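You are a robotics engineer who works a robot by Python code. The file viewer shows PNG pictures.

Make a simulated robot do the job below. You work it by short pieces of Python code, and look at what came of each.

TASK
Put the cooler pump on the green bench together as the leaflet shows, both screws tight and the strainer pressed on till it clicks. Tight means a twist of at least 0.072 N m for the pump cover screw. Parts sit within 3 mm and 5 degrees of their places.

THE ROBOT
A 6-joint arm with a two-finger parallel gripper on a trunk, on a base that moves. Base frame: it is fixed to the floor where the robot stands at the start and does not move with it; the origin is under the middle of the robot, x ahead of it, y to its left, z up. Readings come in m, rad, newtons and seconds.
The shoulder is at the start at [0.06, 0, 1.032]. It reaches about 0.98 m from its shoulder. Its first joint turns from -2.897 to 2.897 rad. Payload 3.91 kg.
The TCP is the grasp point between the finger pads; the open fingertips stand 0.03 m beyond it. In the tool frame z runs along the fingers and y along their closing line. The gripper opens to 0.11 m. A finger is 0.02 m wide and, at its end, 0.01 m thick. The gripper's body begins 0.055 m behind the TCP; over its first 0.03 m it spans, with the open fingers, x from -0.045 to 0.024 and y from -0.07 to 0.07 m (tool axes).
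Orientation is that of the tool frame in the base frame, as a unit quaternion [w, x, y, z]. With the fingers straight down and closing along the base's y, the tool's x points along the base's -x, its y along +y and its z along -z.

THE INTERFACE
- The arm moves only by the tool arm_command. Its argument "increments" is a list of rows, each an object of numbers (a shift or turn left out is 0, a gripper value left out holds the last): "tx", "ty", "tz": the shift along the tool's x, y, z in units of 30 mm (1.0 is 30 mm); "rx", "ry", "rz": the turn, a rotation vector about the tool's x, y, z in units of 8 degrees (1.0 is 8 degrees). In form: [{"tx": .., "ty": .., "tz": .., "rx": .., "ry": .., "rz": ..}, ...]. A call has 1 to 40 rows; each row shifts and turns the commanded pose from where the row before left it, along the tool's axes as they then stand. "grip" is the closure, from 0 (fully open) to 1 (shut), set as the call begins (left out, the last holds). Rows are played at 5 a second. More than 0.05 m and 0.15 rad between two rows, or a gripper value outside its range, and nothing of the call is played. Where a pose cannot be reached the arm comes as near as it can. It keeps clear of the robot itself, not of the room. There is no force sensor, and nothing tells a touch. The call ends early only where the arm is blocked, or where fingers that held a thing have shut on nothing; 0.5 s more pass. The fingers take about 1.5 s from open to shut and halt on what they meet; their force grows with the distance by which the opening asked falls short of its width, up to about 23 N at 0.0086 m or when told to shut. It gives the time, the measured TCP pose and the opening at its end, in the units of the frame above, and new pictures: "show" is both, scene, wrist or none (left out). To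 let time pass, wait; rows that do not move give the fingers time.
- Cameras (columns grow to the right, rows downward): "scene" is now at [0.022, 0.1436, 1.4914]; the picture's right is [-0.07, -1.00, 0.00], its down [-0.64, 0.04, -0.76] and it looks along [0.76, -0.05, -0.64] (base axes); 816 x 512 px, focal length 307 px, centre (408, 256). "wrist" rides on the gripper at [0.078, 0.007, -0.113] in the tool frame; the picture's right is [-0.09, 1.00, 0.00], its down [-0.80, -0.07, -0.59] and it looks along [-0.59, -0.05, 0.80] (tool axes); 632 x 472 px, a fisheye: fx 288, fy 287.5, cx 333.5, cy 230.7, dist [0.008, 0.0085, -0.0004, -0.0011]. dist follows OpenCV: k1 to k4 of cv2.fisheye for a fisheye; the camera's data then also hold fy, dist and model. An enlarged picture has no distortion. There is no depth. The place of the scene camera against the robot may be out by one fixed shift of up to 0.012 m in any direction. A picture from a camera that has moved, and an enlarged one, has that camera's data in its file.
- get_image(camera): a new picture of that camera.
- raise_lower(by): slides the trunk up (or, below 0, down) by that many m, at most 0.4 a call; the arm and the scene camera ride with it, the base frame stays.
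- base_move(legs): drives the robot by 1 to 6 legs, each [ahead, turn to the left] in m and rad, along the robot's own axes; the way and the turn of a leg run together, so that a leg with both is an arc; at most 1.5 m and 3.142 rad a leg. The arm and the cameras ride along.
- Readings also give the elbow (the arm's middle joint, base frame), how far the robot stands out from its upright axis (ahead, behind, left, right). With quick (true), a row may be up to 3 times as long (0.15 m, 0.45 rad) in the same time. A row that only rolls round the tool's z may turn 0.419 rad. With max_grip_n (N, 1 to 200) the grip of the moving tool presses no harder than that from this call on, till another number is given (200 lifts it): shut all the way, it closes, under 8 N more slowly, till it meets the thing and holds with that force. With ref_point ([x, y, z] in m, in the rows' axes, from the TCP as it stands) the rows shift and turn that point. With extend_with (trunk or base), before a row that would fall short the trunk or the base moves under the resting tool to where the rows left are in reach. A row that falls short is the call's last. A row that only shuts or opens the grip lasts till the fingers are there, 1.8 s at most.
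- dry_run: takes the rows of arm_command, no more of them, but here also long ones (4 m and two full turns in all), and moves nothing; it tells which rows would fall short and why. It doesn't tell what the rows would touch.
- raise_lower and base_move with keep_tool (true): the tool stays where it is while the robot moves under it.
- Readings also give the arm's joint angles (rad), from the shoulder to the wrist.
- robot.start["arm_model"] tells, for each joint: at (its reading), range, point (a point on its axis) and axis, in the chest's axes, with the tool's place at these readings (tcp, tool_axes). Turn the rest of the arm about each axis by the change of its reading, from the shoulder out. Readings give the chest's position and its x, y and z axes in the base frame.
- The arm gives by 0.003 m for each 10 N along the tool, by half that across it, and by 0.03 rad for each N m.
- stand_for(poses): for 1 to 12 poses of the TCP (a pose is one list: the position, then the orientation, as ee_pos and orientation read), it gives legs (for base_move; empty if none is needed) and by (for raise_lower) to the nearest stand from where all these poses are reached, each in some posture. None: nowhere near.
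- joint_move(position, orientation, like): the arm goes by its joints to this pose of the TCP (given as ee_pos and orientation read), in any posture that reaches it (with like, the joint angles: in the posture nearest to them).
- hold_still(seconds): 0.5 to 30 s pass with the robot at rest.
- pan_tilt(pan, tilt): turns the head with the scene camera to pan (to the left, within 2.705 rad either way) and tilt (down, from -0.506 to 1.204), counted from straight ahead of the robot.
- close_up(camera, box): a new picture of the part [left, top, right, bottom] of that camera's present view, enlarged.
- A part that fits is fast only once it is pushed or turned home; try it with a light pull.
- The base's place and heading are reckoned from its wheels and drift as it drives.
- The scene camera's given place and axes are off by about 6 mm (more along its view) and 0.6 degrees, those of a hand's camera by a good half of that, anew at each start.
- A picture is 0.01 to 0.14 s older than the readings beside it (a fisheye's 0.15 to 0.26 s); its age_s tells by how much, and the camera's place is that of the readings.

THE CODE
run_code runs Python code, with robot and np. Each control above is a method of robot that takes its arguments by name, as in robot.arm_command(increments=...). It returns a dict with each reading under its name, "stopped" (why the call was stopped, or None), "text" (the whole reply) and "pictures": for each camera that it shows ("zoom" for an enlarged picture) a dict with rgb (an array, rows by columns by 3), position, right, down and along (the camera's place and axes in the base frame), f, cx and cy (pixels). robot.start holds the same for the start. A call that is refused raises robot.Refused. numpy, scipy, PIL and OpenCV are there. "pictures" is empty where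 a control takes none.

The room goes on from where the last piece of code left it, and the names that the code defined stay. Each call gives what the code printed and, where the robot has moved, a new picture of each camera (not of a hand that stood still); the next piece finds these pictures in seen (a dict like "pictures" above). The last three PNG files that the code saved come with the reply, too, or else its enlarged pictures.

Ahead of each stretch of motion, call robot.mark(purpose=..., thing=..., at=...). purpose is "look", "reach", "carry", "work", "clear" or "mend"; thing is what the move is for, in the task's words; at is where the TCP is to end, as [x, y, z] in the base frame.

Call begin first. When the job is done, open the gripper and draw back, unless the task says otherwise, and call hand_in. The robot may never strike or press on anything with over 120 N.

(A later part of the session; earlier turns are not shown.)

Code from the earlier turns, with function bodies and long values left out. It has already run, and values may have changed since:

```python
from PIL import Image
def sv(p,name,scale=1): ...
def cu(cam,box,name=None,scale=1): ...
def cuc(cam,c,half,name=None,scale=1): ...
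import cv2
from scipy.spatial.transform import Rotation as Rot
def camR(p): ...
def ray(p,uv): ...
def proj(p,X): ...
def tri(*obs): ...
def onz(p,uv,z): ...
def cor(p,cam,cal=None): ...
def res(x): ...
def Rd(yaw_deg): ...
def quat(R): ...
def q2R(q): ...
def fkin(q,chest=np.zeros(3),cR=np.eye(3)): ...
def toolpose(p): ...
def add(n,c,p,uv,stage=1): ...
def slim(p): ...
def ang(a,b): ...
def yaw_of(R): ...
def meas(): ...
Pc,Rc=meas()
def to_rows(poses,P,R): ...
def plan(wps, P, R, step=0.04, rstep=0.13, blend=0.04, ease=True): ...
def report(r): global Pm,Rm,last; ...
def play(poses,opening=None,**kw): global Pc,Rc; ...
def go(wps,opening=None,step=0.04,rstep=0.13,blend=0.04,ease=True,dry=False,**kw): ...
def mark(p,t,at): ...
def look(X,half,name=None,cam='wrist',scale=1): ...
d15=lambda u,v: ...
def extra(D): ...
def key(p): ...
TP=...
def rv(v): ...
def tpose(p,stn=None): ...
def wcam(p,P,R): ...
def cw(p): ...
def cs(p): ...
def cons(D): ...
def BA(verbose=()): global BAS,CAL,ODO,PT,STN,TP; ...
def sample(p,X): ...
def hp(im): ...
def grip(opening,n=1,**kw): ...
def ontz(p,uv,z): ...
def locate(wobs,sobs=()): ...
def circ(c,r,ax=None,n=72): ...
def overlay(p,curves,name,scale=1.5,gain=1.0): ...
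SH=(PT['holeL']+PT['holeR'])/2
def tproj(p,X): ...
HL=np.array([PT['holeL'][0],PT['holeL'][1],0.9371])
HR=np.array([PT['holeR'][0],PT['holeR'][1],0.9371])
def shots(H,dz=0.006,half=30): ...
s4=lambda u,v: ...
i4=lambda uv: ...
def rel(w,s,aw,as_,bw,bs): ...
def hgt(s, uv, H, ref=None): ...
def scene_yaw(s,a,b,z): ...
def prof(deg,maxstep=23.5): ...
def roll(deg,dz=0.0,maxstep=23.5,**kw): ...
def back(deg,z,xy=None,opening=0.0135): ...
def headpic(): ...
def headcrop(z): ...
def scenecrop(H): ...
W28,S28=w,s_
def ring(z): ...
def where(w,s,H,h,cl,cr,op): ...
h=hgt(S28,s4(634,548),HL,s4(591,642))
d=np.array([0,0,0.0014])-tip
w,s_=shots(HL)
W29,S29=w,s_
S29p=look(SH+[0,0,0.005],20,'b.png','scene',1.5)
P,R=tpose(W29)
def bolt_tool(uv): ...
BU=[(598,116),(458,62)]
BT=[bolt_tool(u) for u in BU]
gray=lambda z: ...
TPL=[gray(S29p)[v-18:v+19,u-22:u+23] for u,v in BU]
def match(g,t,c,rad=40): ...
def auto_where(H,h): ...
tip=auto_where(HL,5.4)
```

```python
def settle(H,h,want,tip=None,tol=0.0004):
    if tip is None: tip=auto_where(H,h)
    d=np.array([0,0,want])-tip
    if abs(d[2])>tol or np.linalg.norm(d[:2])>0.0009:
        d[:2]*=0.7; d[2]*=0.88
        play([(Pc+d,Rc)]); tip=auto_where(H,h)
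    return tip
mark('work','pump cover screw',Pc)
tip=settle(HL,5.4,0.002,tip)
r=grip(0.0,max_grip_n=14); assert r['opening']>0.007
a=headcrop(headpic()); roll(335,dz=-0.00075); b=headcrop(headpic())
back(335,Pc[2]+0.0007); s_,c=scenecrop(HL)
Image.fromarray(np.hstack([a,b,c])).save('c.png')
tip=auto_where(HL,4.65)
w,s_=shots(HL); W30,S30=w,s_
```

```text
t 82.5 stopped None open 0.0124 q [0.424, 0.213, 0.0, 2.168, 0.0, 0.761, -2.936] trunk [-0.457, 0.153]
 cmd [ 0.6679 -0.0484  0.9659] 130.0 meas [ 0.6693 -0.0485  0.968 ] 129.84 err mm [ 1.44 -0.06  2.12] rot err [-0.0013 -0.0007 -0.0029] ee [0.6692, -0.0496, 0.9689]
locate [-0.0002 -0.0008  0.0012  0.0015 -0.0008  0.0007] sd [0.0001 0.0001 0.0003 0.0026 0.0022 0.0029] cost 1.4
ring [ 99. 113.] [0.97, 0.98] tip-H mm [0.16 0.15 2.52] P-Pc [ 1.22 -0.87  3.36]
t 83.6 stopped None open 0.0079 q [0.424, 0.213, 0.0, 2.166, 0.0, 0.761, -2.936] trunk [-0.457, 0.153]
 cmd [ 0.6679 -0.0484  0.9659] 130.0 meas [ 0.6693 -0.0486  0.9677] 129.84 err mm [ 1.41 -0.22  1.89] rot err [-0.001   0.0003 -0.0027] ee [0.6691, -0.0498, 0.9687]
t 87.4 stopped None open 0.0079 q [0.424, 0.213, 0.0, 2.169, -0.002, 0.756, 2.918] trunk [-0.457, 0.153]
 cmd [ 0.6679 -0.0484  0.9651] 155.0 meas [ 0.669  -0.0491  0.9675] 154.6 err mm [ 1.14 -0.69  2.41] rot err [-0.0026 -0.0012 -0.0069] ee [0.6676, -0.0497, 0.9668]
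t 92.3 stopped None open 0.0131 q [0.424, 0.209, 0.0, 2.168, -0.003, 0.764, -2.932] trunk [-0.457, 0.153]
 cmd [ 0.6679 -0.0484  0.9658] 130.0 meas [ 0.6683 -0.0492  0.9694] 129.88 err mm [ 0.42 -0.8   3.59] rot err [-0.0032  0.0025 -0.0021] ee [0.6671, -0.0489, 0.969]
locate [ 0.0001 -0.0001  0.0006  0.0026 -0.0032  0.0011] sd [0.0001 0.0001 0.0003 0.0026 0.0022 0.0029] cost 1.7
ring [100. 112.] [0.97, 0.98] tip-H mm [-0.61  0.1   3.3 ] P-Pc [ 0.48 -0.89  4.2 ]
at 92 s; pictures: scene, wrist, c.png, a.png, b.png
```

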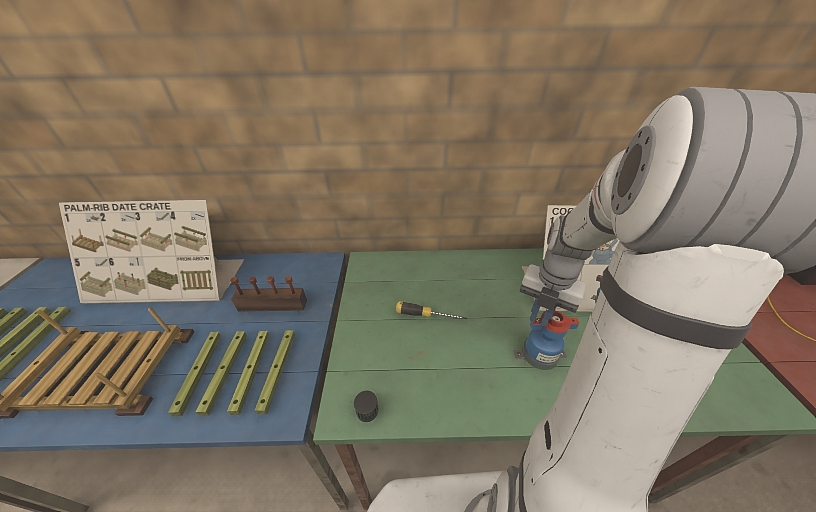

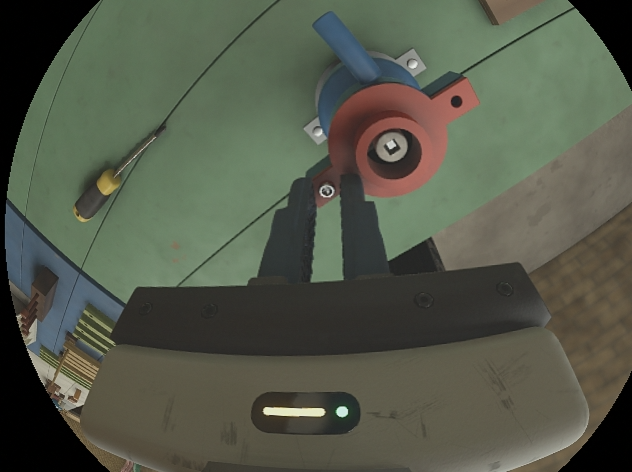

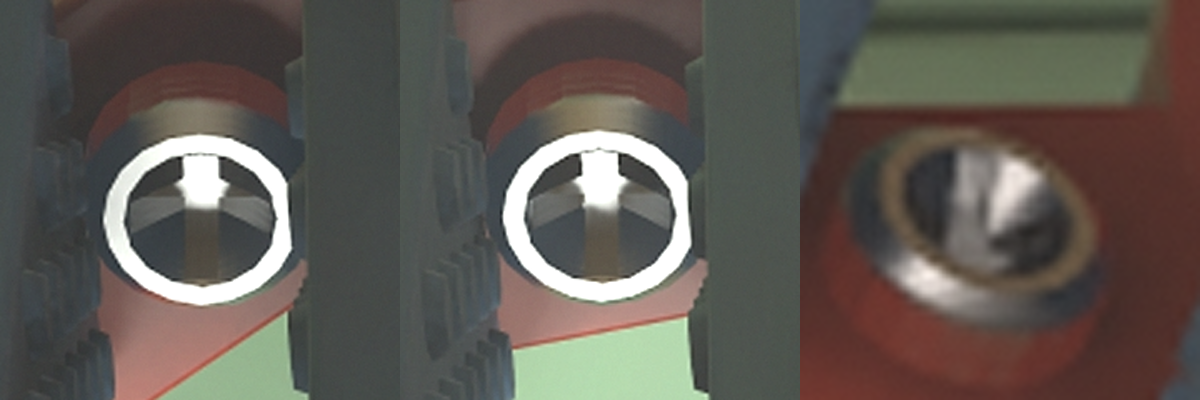

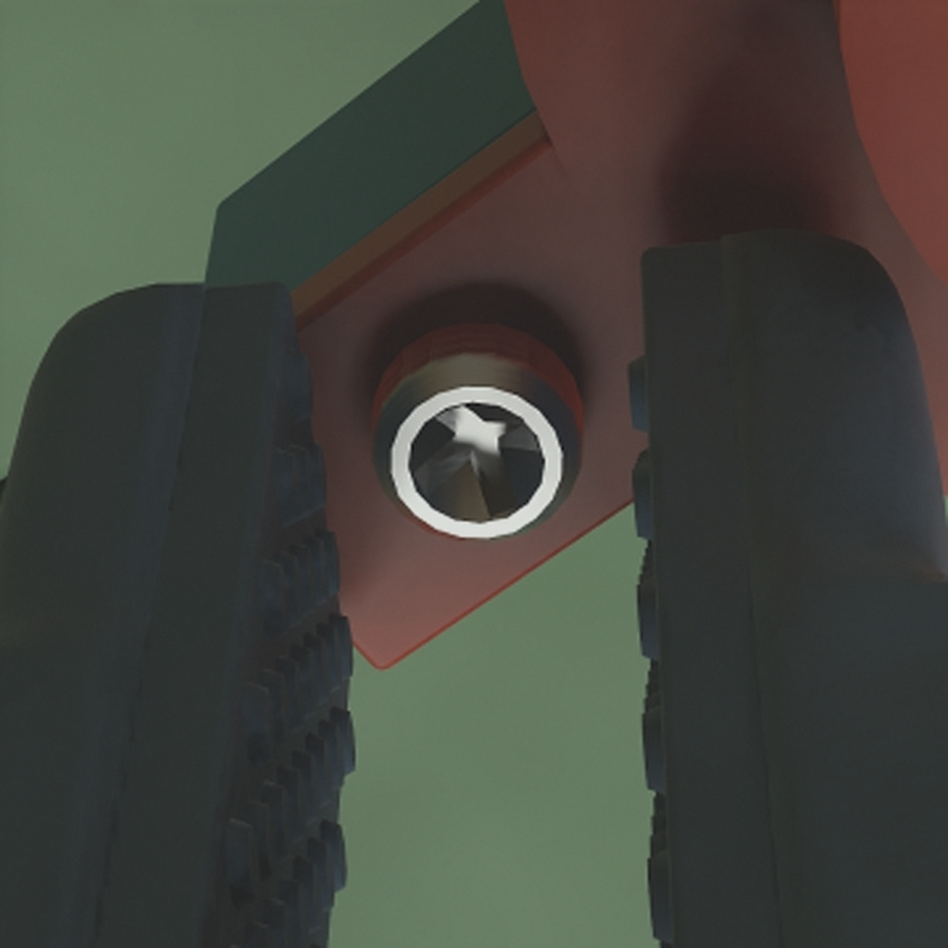

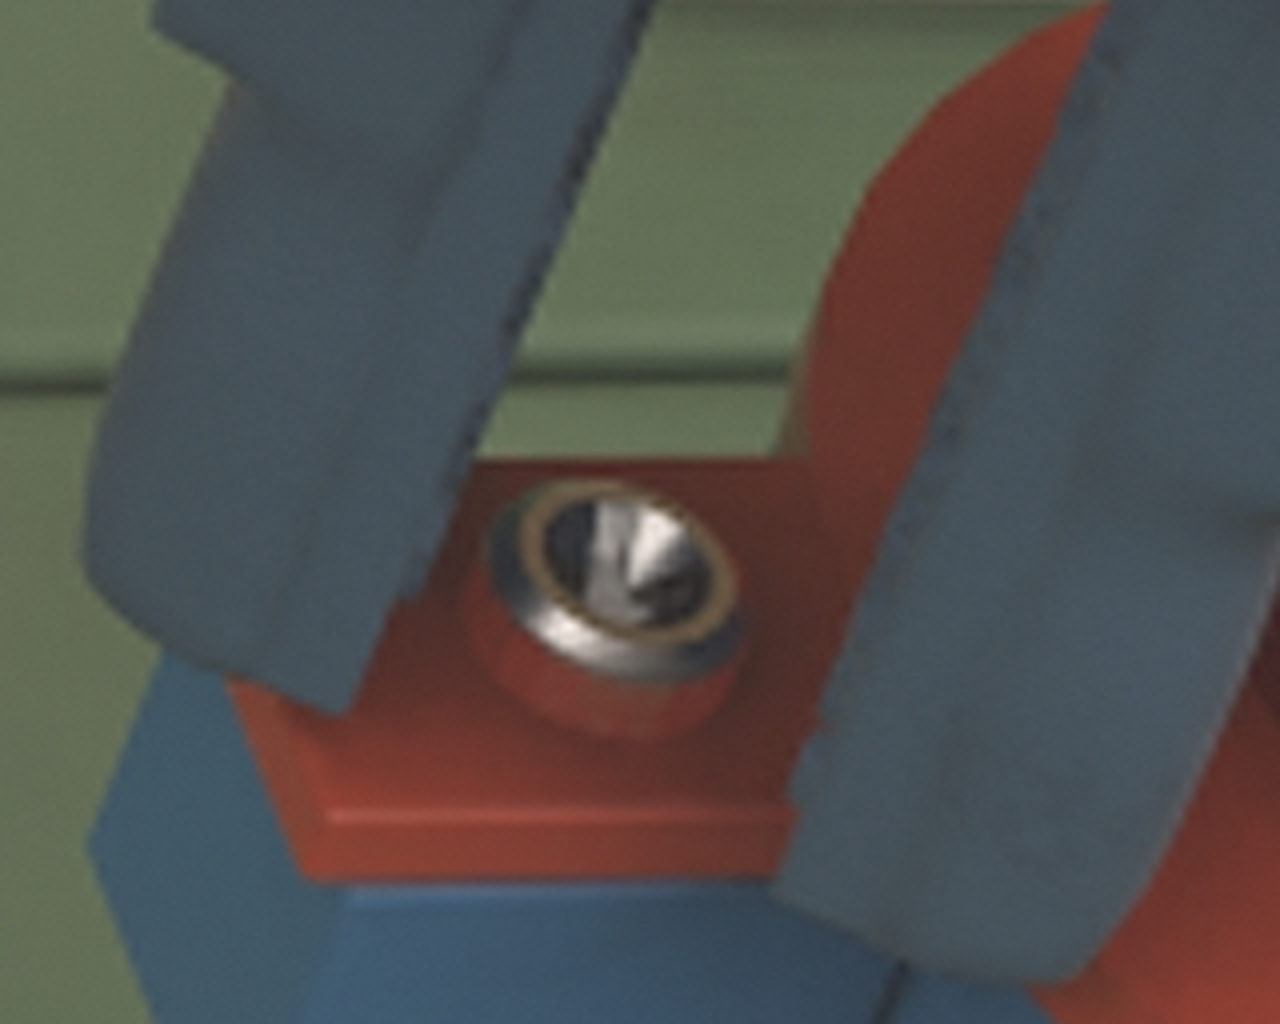

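```python
z=look(HR,16,None); s2=look(HR,16,None,'scene')
Image.fromarray(np.clip(z['rgb']*1.7,0,255).astype(np.uint8)).resize((948,948),Image.LANCZOS).save('a.png')
Image.fromarray(np.clip(s2['rgb'][128:384,248:568]*1.5,0,255).astype(np.uint8)).resize((1280,1024),Image.LANCZOS).save('b.png')
print(i4(proj(cs(s2),[HR,PT['holeR'],PT['eRn'],PT['eRn']-[0,0,0.016]])),proj(cw(z),[HR,PT['holeR'],PT['eRf']])*1.5)
```

```text
[[ 655.6187  532.9984]
 [ 618.0362  603.0003]
 [ 995.1901  776.3253]
 [ 840.3034 1051.9884]] [[454.2254 495.2882]
 [410.0994 475.3208]
 [605.2058  52.4993]]
at 92 s; pictures: a.png, b.png
```

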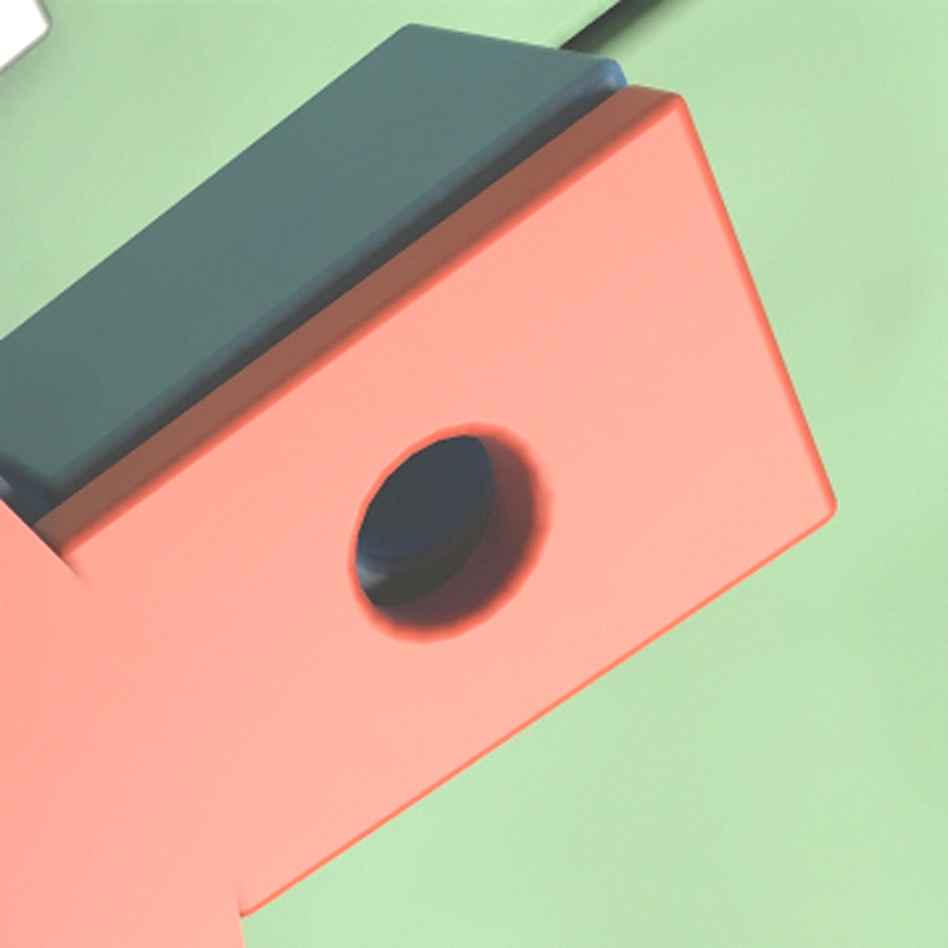

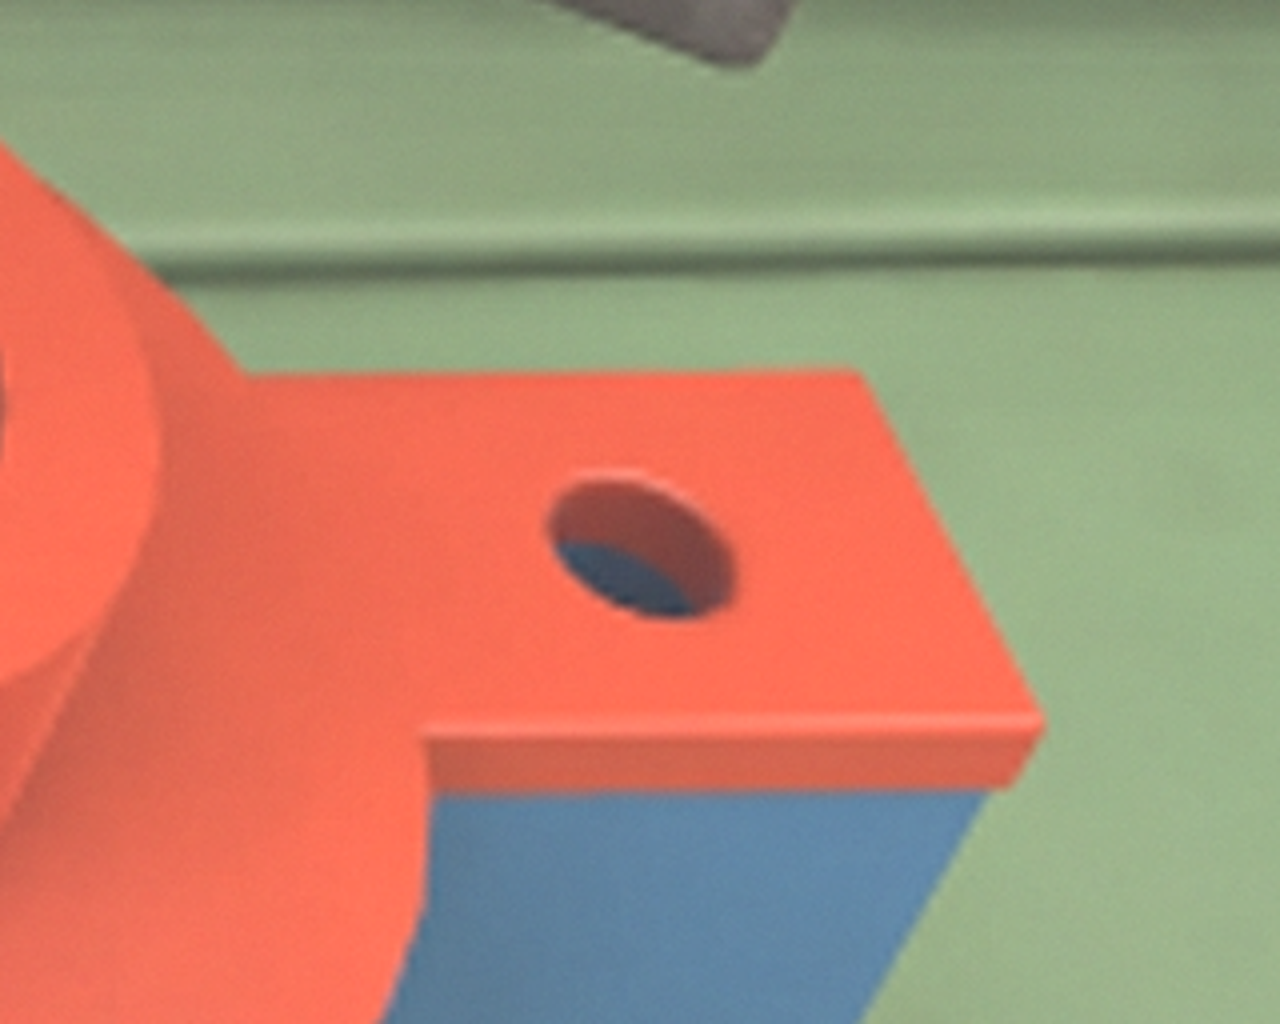

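```python
Pc=Pc+np.array([0.0004,-0.0005,0.0036])
_plan=plan
def plan(wps,P,R,step=0.04,rstep=0.13,blend=0.04,ease=True):
    ps=_plan(wps,P,R,step,rstep,blend,ease)
    a=ps[-2] if len(ps)>1 else (P,R); b=ps[-1]
    return ps[:-1]+[(a[0]+0.9*(b[0]-a[0]),a[1]@rv(0.9*Rot.from_matrix(a[1].T@b[1]).as_rotvec())),b]
gS=np.array([PT['scrR'][0],PT['scrR'][1],0.8502])
mark('reach','pump cover screw',gS)
go([(Pc+[0,0,0.055],Rd(126)),(np.array([0.632,-0.18,1.01]),Rd(110)),(gS+[0,0,0.10],Rd(100)),(gS+[0,0,0.014],Rd(100))],opening=0.017,blend=0.05)
W31={'scr':look(PT['scrR'],45,'a.png',scale=1.5)}
W31['blk']=look(PT['scrR']-[0,0,0.01],80,'c.png',scale=1.5)
print(proj(cw(W31['scr']),[PT['scrR']])*1.5,proj(cw(W31['blk']),[PT[n] for n in('scrR','bt1','bt2')])*1.5)
```

```text
t 95.4 stopped None open 0.017 q [0.852, 0.681, 0.0, 1.731, 0.0, 0.733, -2.843] trunk [-0.457, 0.153]
 cmd [ 0.6061 -0.2924  0.8642] 100.0 meas [ 0.6065 -0.2934  0.8635] 100.1 err mm [ 0.45 -1.01 -0.68] rot err [0.0016 0.0011 0.0017] ee [0.606, -0.2939, 0.863]
[[472.7671 490.9423]] [[475.6983 552.8413]
 [729.0711 387.8821]
 [450.7089 943.6917]]
at 95 s; pictures: scene, wrist, a.png, c.png
```

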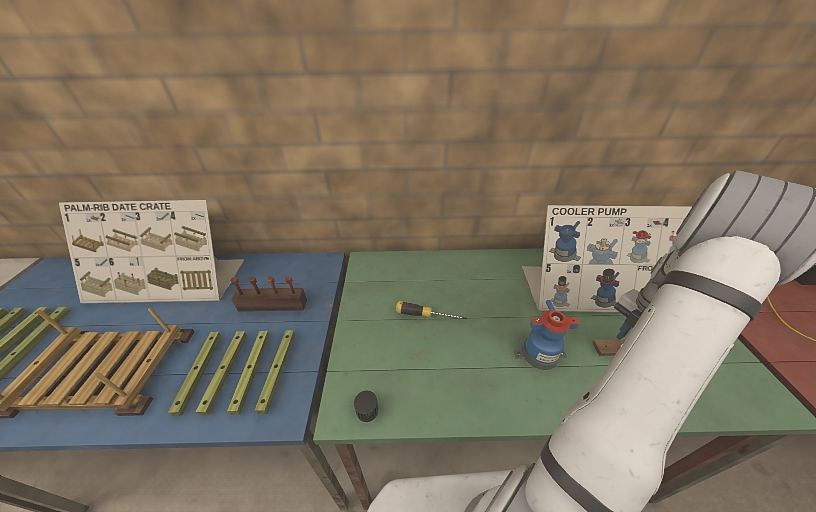

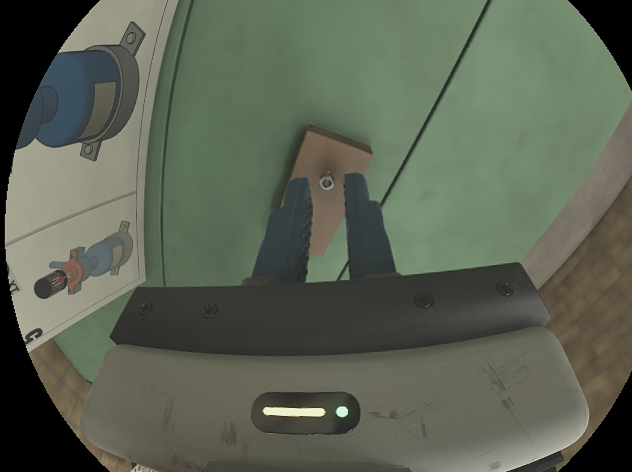

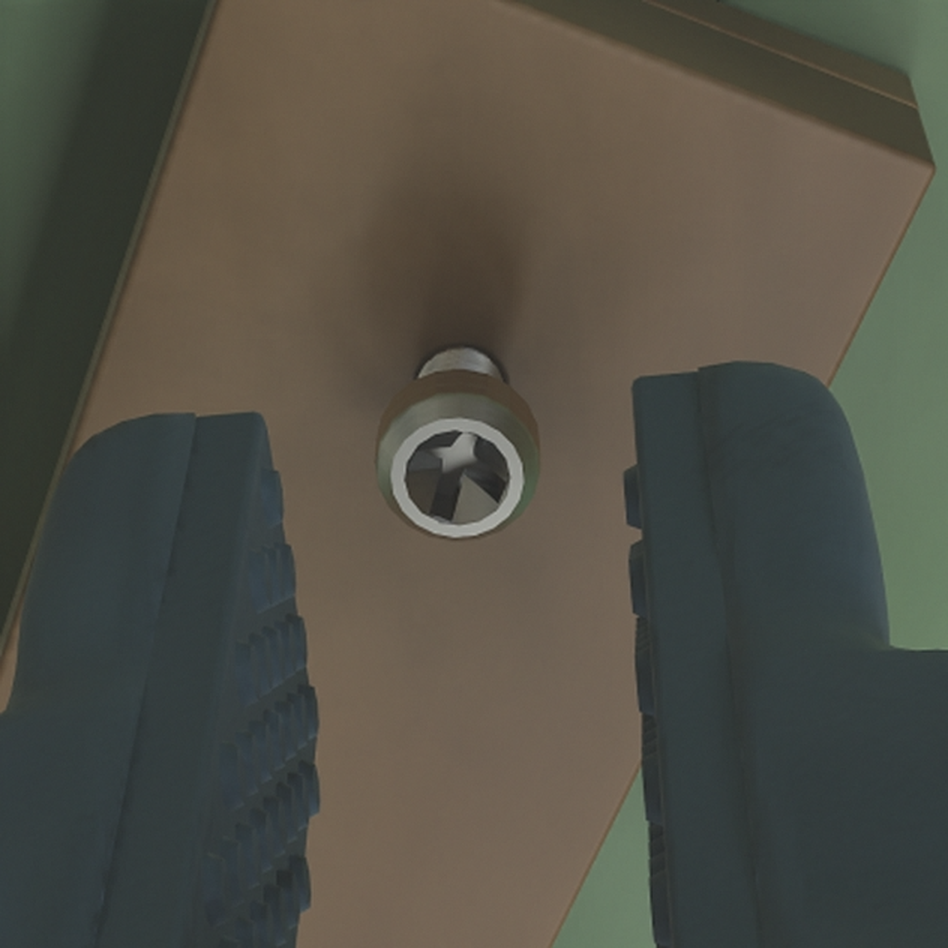

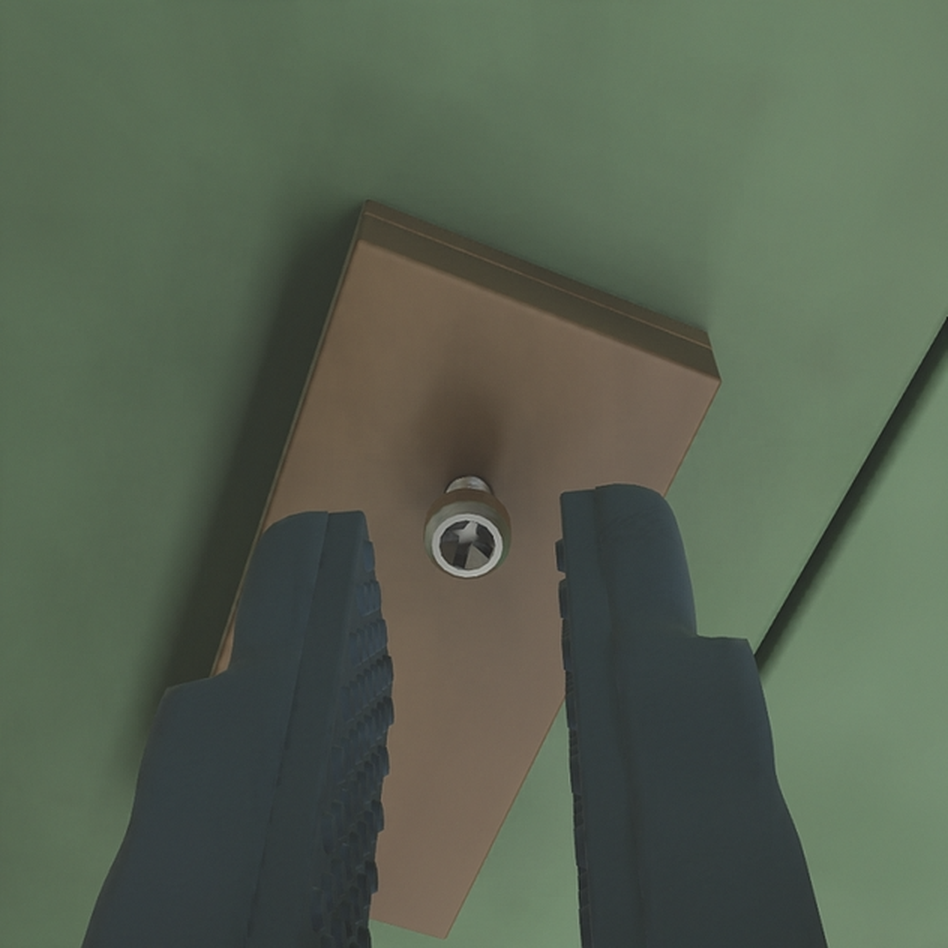

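```python
P,R=locate([('scrR',W31['scr'],d15(457,477.5)),('bt1',W31['blk'],d15(721,381)),('bt2',W31['blk'],d15(446,939))])
print(R.T@(PT['scrR']-P))
d=PT['scrR']+[0,0,0.0245]-P
go([(Pc+d,Rc)],step=0.012)
W32=look(PT['scrR'],40,'a.png',scale=1.5); S32=look(PT['scrR']+[0,0,0.01],16,'b.png','scene',1.5)
print(tproj(W32,[0,0,0.0246])*1.5, ring(W32)[0]*1.5, ontz(W32,ring(W32)[0],0.0246))
```

```text
locate [-0.0009  0.0005  0.0004 -0.0001  0.0001 -0.0012] sd [0.0002 0.0003 0.0005 0.0027 0.0029 0.0022] cost 0.9
[-0.0003 -0.0005  0.0385]
t 96.3 stopped None open 0.017 q [0.848, 0.702, 0.0, 1.735, 0.0, 0.707, -2.84] trunk [-0.457, 0.153]
 cmd [ 0.6065 -0.2919  0.8502] 100.0 meas [ 0.6076 -0.2918  0.8506] 100.09 err mm [1.11 0.12 0.37] rot err [0.0015 0.0005 0.0016] ee [0.607, -0.2927, 0.8496]
[[436.3873 504.1699]] [462.4394 461.4352] [0.002  0.0014 0.0246]
at 96 s; pictures: scene, wrist, a.png, b.png
```

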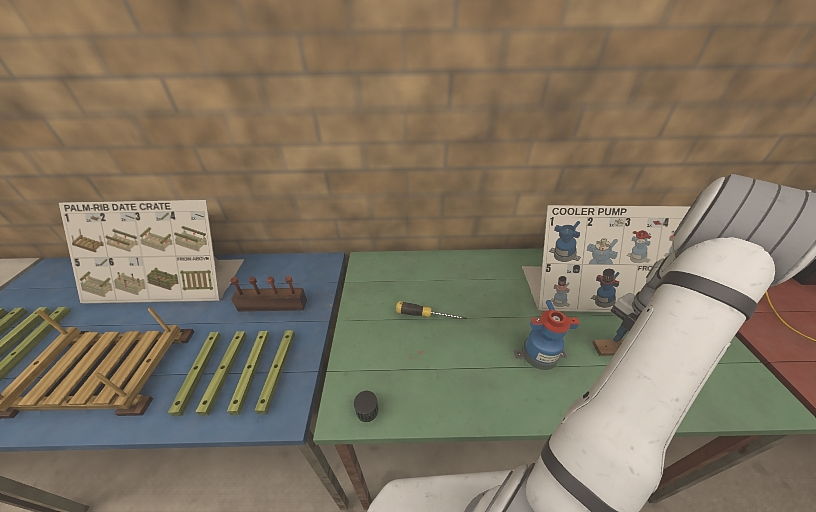

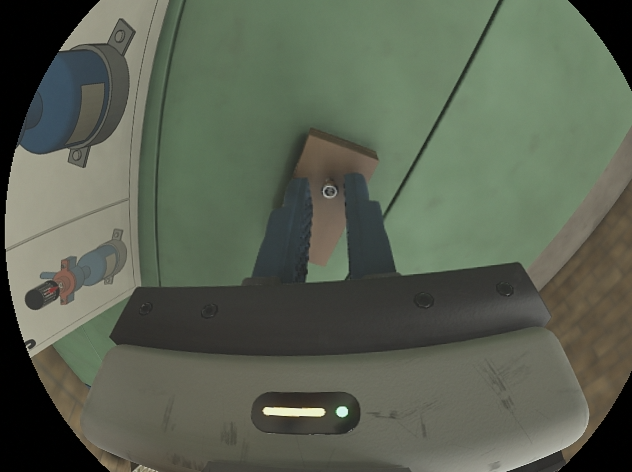

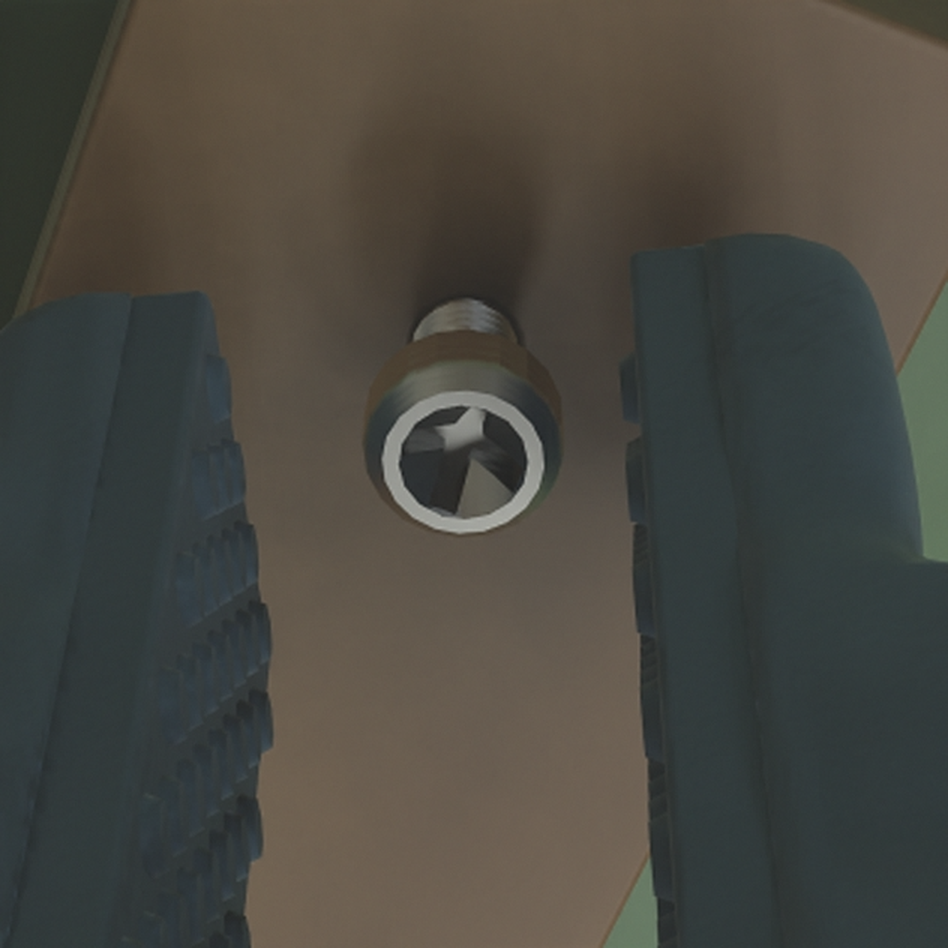

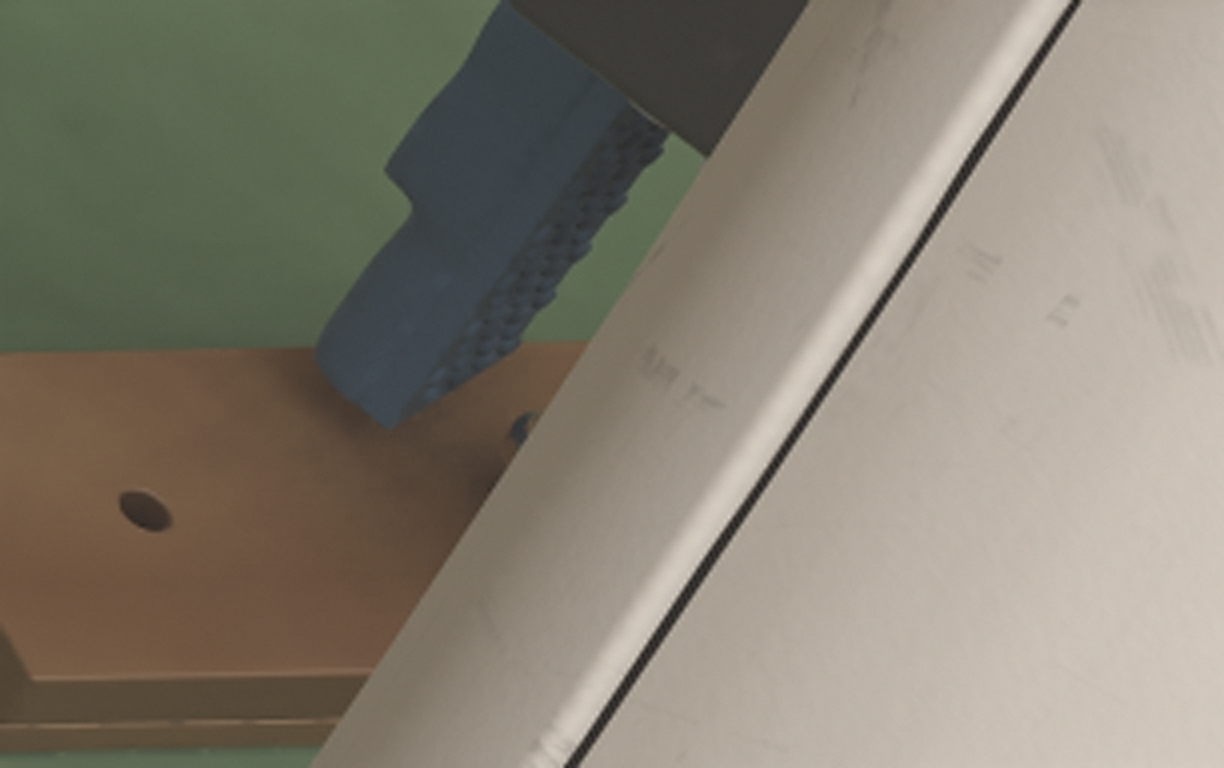

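```python
P,R=locate([('scrR',W32,ring(W32)[0])],[(TP['fR2']+[0,-0.0085,0],S32,d15(390,430))])
print(R.T@(PT['scrR']-P))
d=PT['scrR']+[0,0,0.0246]-P
play([(Pc+0.85*d,Rc)]*2)
z=headpic(); e=ontz(z,ring(z)[0],0.0246); print(e)
if np.linalg.norm(e[:2])<0.0009:
    r=play([(Pc+0.6*Rc@[e[0],e[1],0],Rc)]*3,opening=0.0,max_grip_n=14)
    z=headpic(); print(ontz(z,ring(z)[0],0.0246))
sv(z,'a.png')
```

```text
locate [-0.0005  0.0008  0.0009  0.0002  0.0001  0.    ] sd [0.0001 0.0002 0.0002 0.003  0.003  0.003 ] cost 0.8
[0.0012 0.0013 0.0261]
t 96.9 stopped None open 0.017 q [0.852, 0.707, 0.0, 1.73, 0.0, 0.707, -2.841] trunk [-0.457, 0.153]
 cmd [ 0.6056 -0.293   0.849 ] 100.0 meas [ 0.6075 -0.2945  0.8489] 100.05 err mm [ 1.95 -1.5  -0.06] rot err [0.0017 0.0007 0.001 ] ee [0.6067, -0.2932, 0.8488]
[0.0002 0.0014 0.0246]
at 97 s; pictures: scene, wrist, a.png
```

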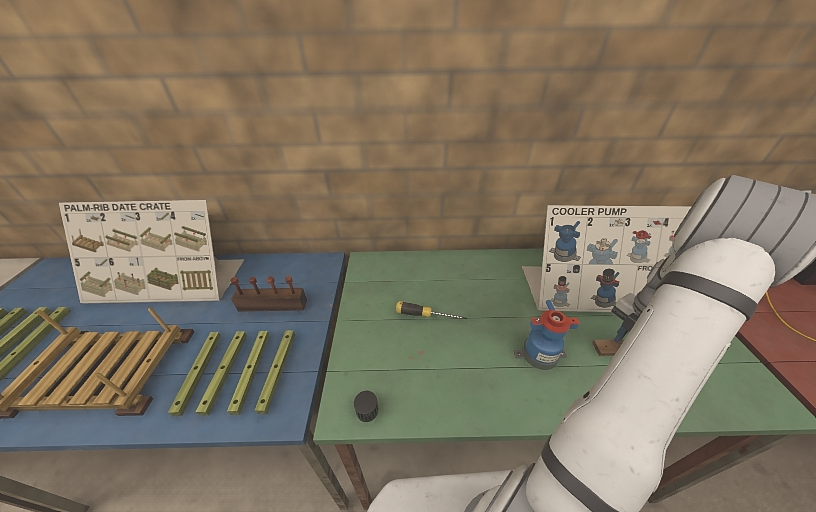

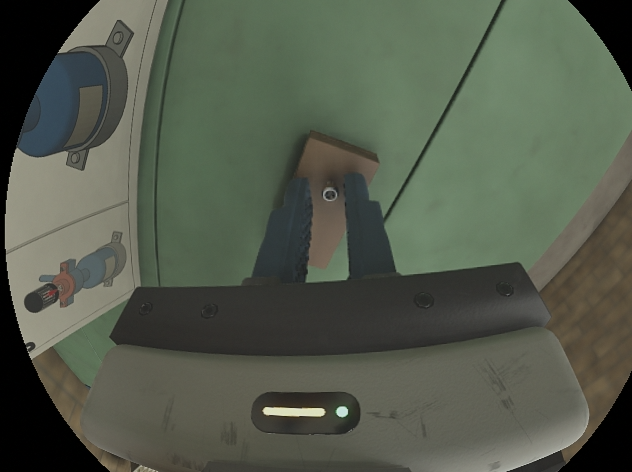

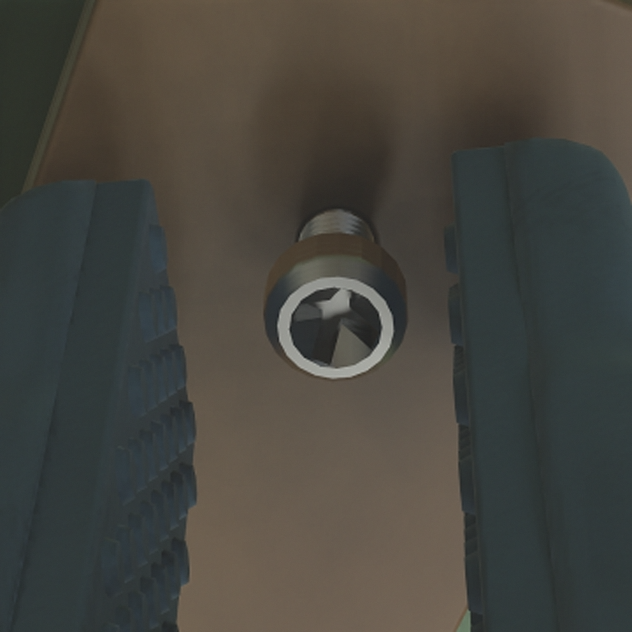

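```python
r=play([(Pc+Rc@[0.0001,0.0012,0],Rc)]*3,opening=0.0,max_grip_n=14)
z=headpic(); print(ontz(z,ring(z)[0],0.0246)); sv(z,'a.png')
```

```text
t 97.6 stopped None open 0.0081 q [0.853, 0.703, 0.0, 1.735, 0.002, 0.705, -2.845] trunk [-0.457, 0.153]
 cmd [ 0.6044 -0.2934  0.849 ] 100.0 meas [ 0.606  -0.2919  0.8493] 100.15 err mm [1.64 1.47 0.29] rot err [ 0.0023 -0.0008  0.0027] ee [0.6051, -0.2933, 0.8498]
[-0.0009  0.0002  0.0246]
at 98 s; pictures: scene, wrist, a.png
```

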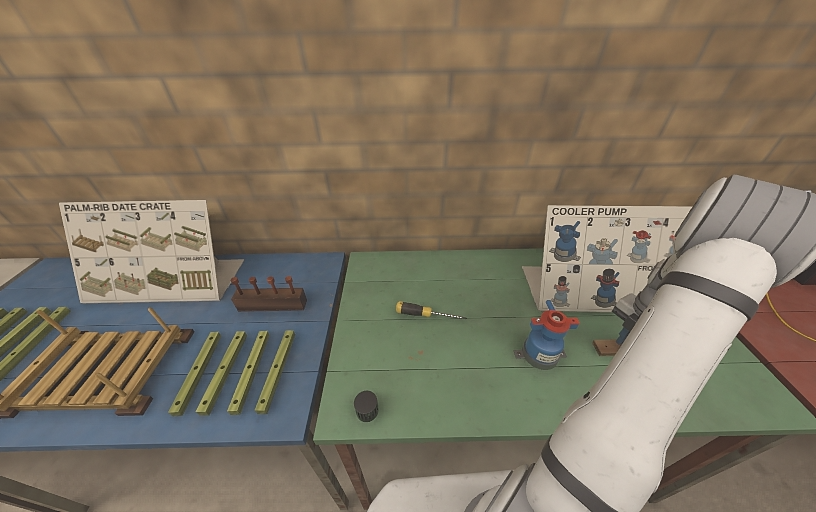

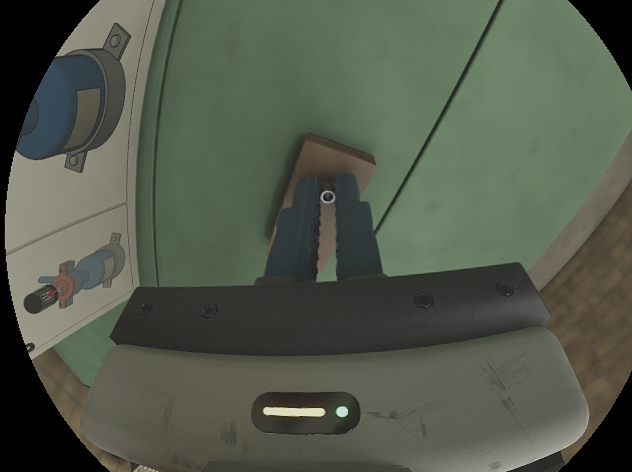

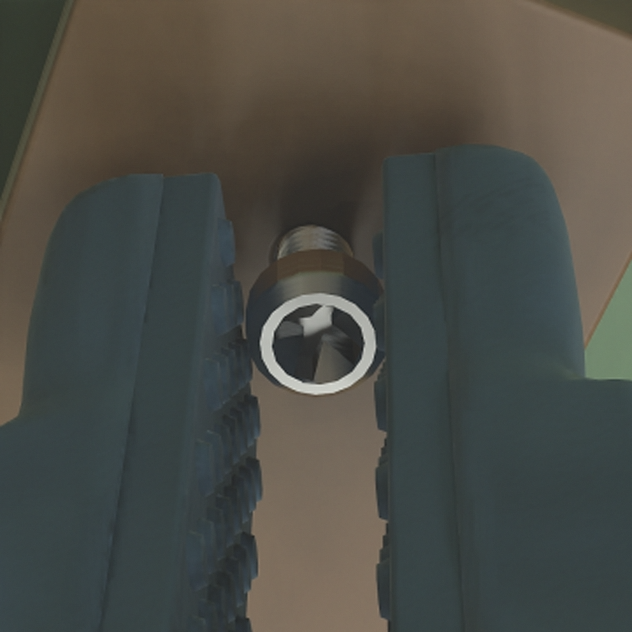

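```python
mark('carry','pump cover screw',HR+[0,0,0.033])
p0=Pc.copy(); R_=Rc.copy()
poses=[(p0+[0,0,z],R_) for z in (0.002,0.007,0.016)]
tg=HR+[-0.0005,0.0003,0.0495]+Rd(120)@[0.0008,0,0]+[-0.0007,0.0005,0]
poses+=plan([(p0+[0,0.01,0.13],Rd(103)),(tg+[-0.002,-0.01,0.04],Rd(118)),(tg,Rd(120))],poses[-1][0],R_,blend=0.05)
print(robot.dry_run(increments=to_rows(poses,Pc,Rc))['text'])
play(poses)
w,s_=shots(HR,0.01); W33,S33=w,s_
print(tproj(w,[TP['sh'],TP['st']])*1.5,proj(cw(w),HR)*1.5,i4(proj(cs(s_),[HR,Pm+Rm@TP['sh'],Pm+Rm@TP['st']])))
```

```text
every row is in reach
t 100.7 stopped None open 0.0081 q [0.599, 0.258, 0.0, 2.035, -0.003, 0.85, -2.934] trunk [-0.457, 0.153]
 cmd [ 0.6444 -0.1279  0.9866] 120.0 meas [ 0.6461 -0.1278  0.9879] 119.96 err mm [1.62 0.09 1.31] rot err [-0.0012  0.0033 -0.0008] ee [0.6449, -0.1279, 0.9878]
[[461.8414 664.3849]
 [465.1617 442.6955]] [[479.5562 380.4917]] [[528.9043 660.6444]
 [736.5051 220.1252]
 [563.2331 550.3221]]
at 101 s; pictures: scene, wrist, a.png, b.png
```

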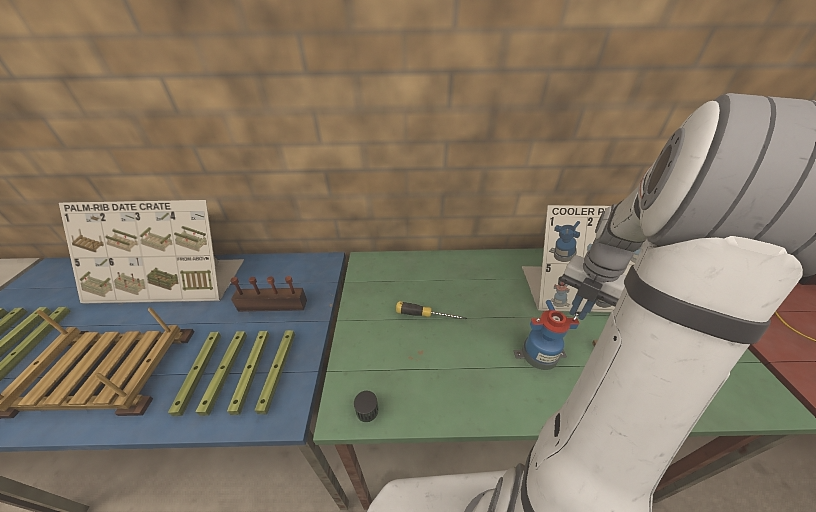

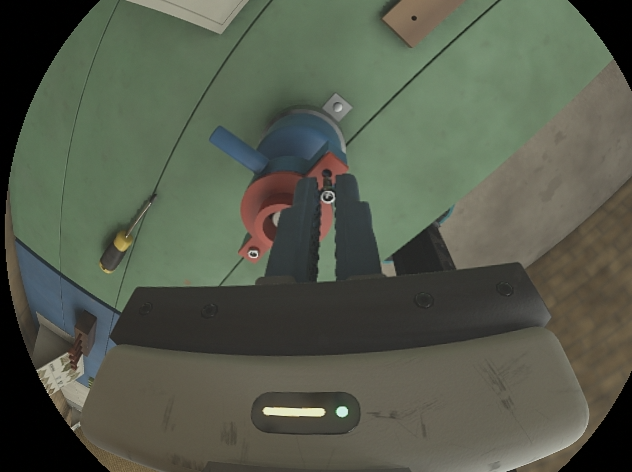

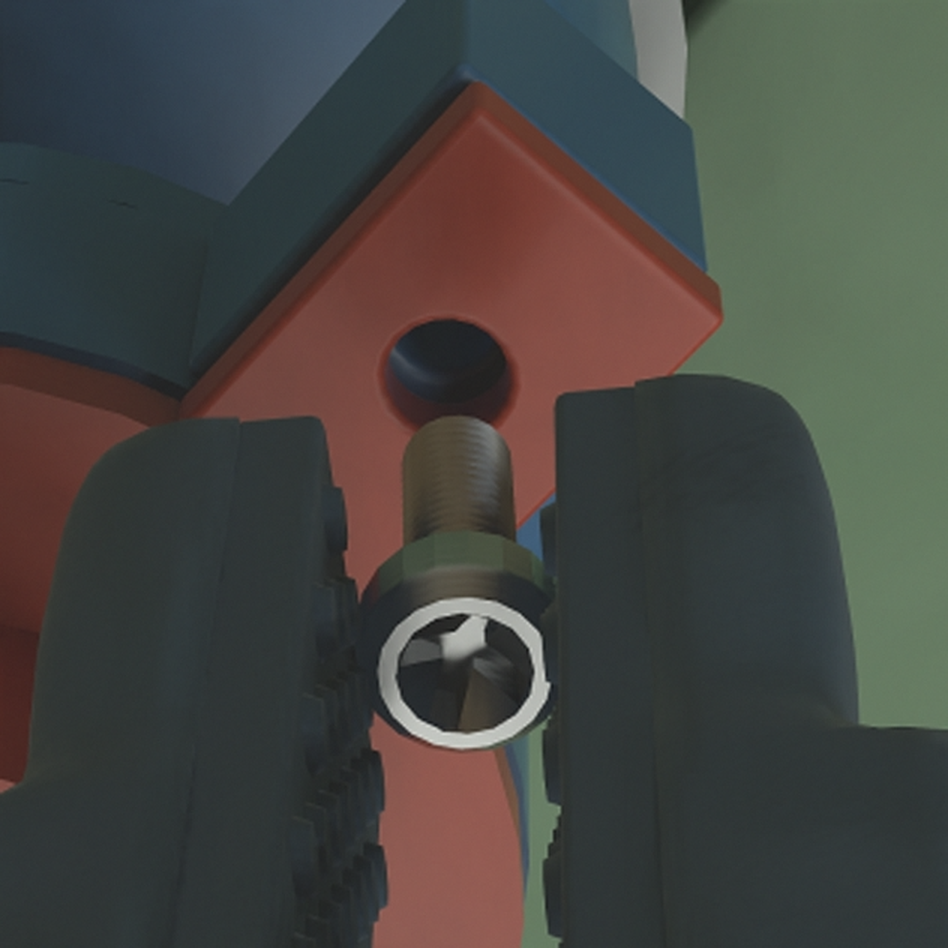

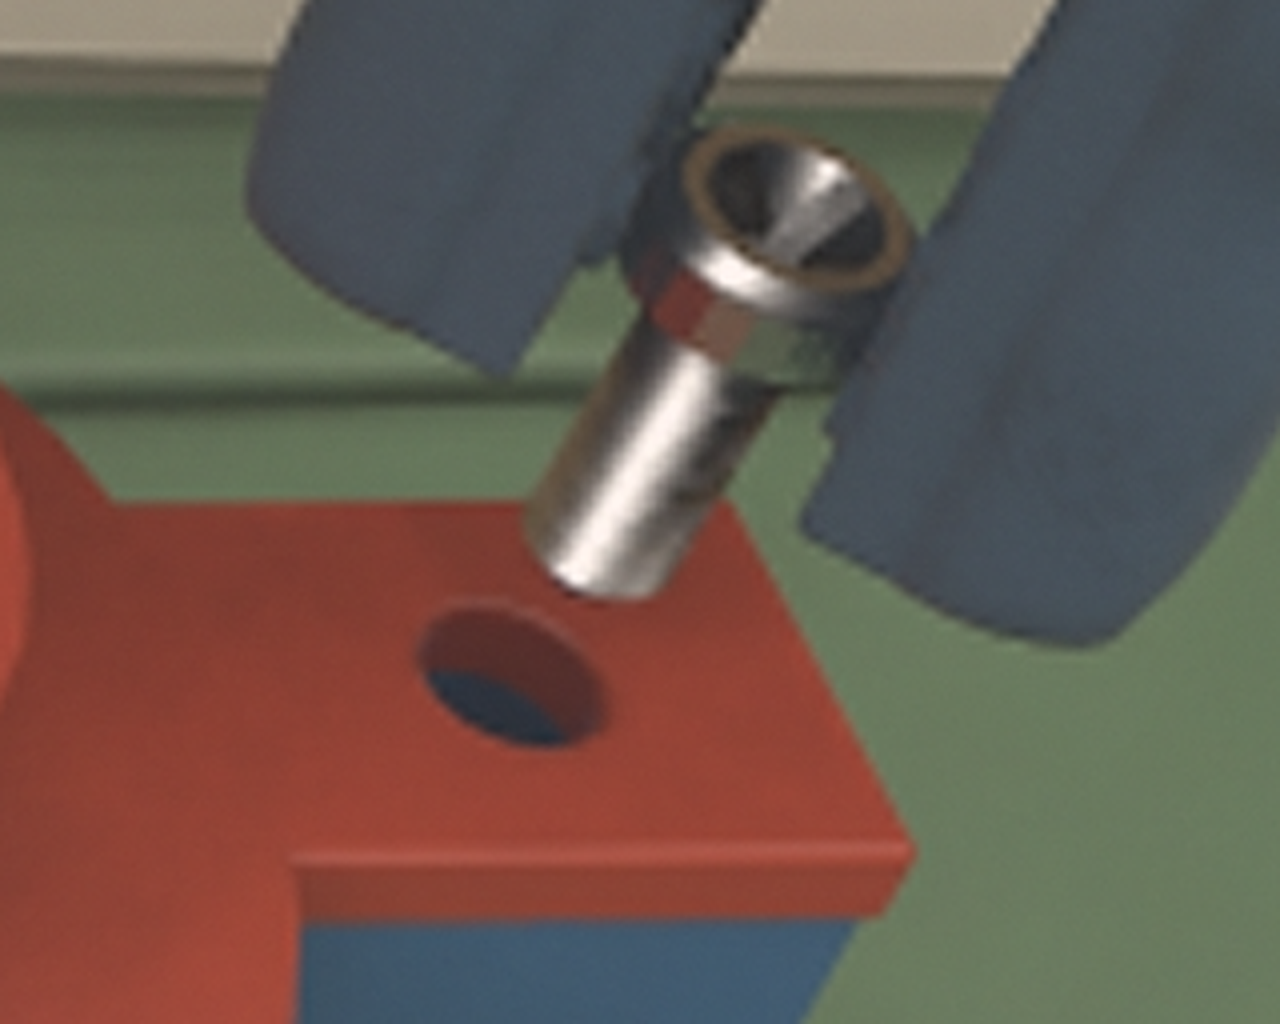

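```python
t_=rel(W33,S33,d15(457,462),s4(600,543),d15(449,378),s4(513,673)); print(t_)
h_=rel(W33,S33,d15(464,673),s4(798,208),d15(449,378),s4(513,673)); print(h_)
print('cover hole vs pump hole',onz(cs(S33),s4(513,673),HR[2])-onz(cs(S33),s4(524,661),HR[2]))
d=np.array([0.0002,-0.0003,0.0006])-t_[0]
play([(Pc+d*[1,1,0.5],Rc),(Pc+d*[1,1,0.95],Rc),(Pc+d,Rc)])
w,s_=shots(HR,0.01); W34,S34=w,s_
print(proj(cw(w),HR)*1.5,i4(proj(cs(s_),[HR])))
```

```text
(array([-0.0006,  0.0001,  0.0081]), [0.0006, 0.0006], [0.0006, 0.0006])
(array([-0.0011,  0.    ,  0.0271]), [0.0006, 0.0006], [0.0006, 0.0006])
cover hole vs pump hole [-0.0003  0.0007  0.    ]
t 101.6 stopped None open 0.0081 q [0.599, 0.271, 0.0, 2.044, -0.003, 0.829, -2.934] trunk [-0.457, 0.153]
 cmd [ 0.6452 -0.1283  0.9791] 120.0 meas [ 0.6451 -0.1285  0.9797] 120.0 err mm [-0.15 -0.17  0.56] rot err [-0.0007  0.0035  0.0001] ee [0.6442, -0.1286, 0.9799]
[[478.3775 374.0647]] [[528.9043 660.6444]]
at 102 s; pictures: scene, wrist, a.png, b.png
```

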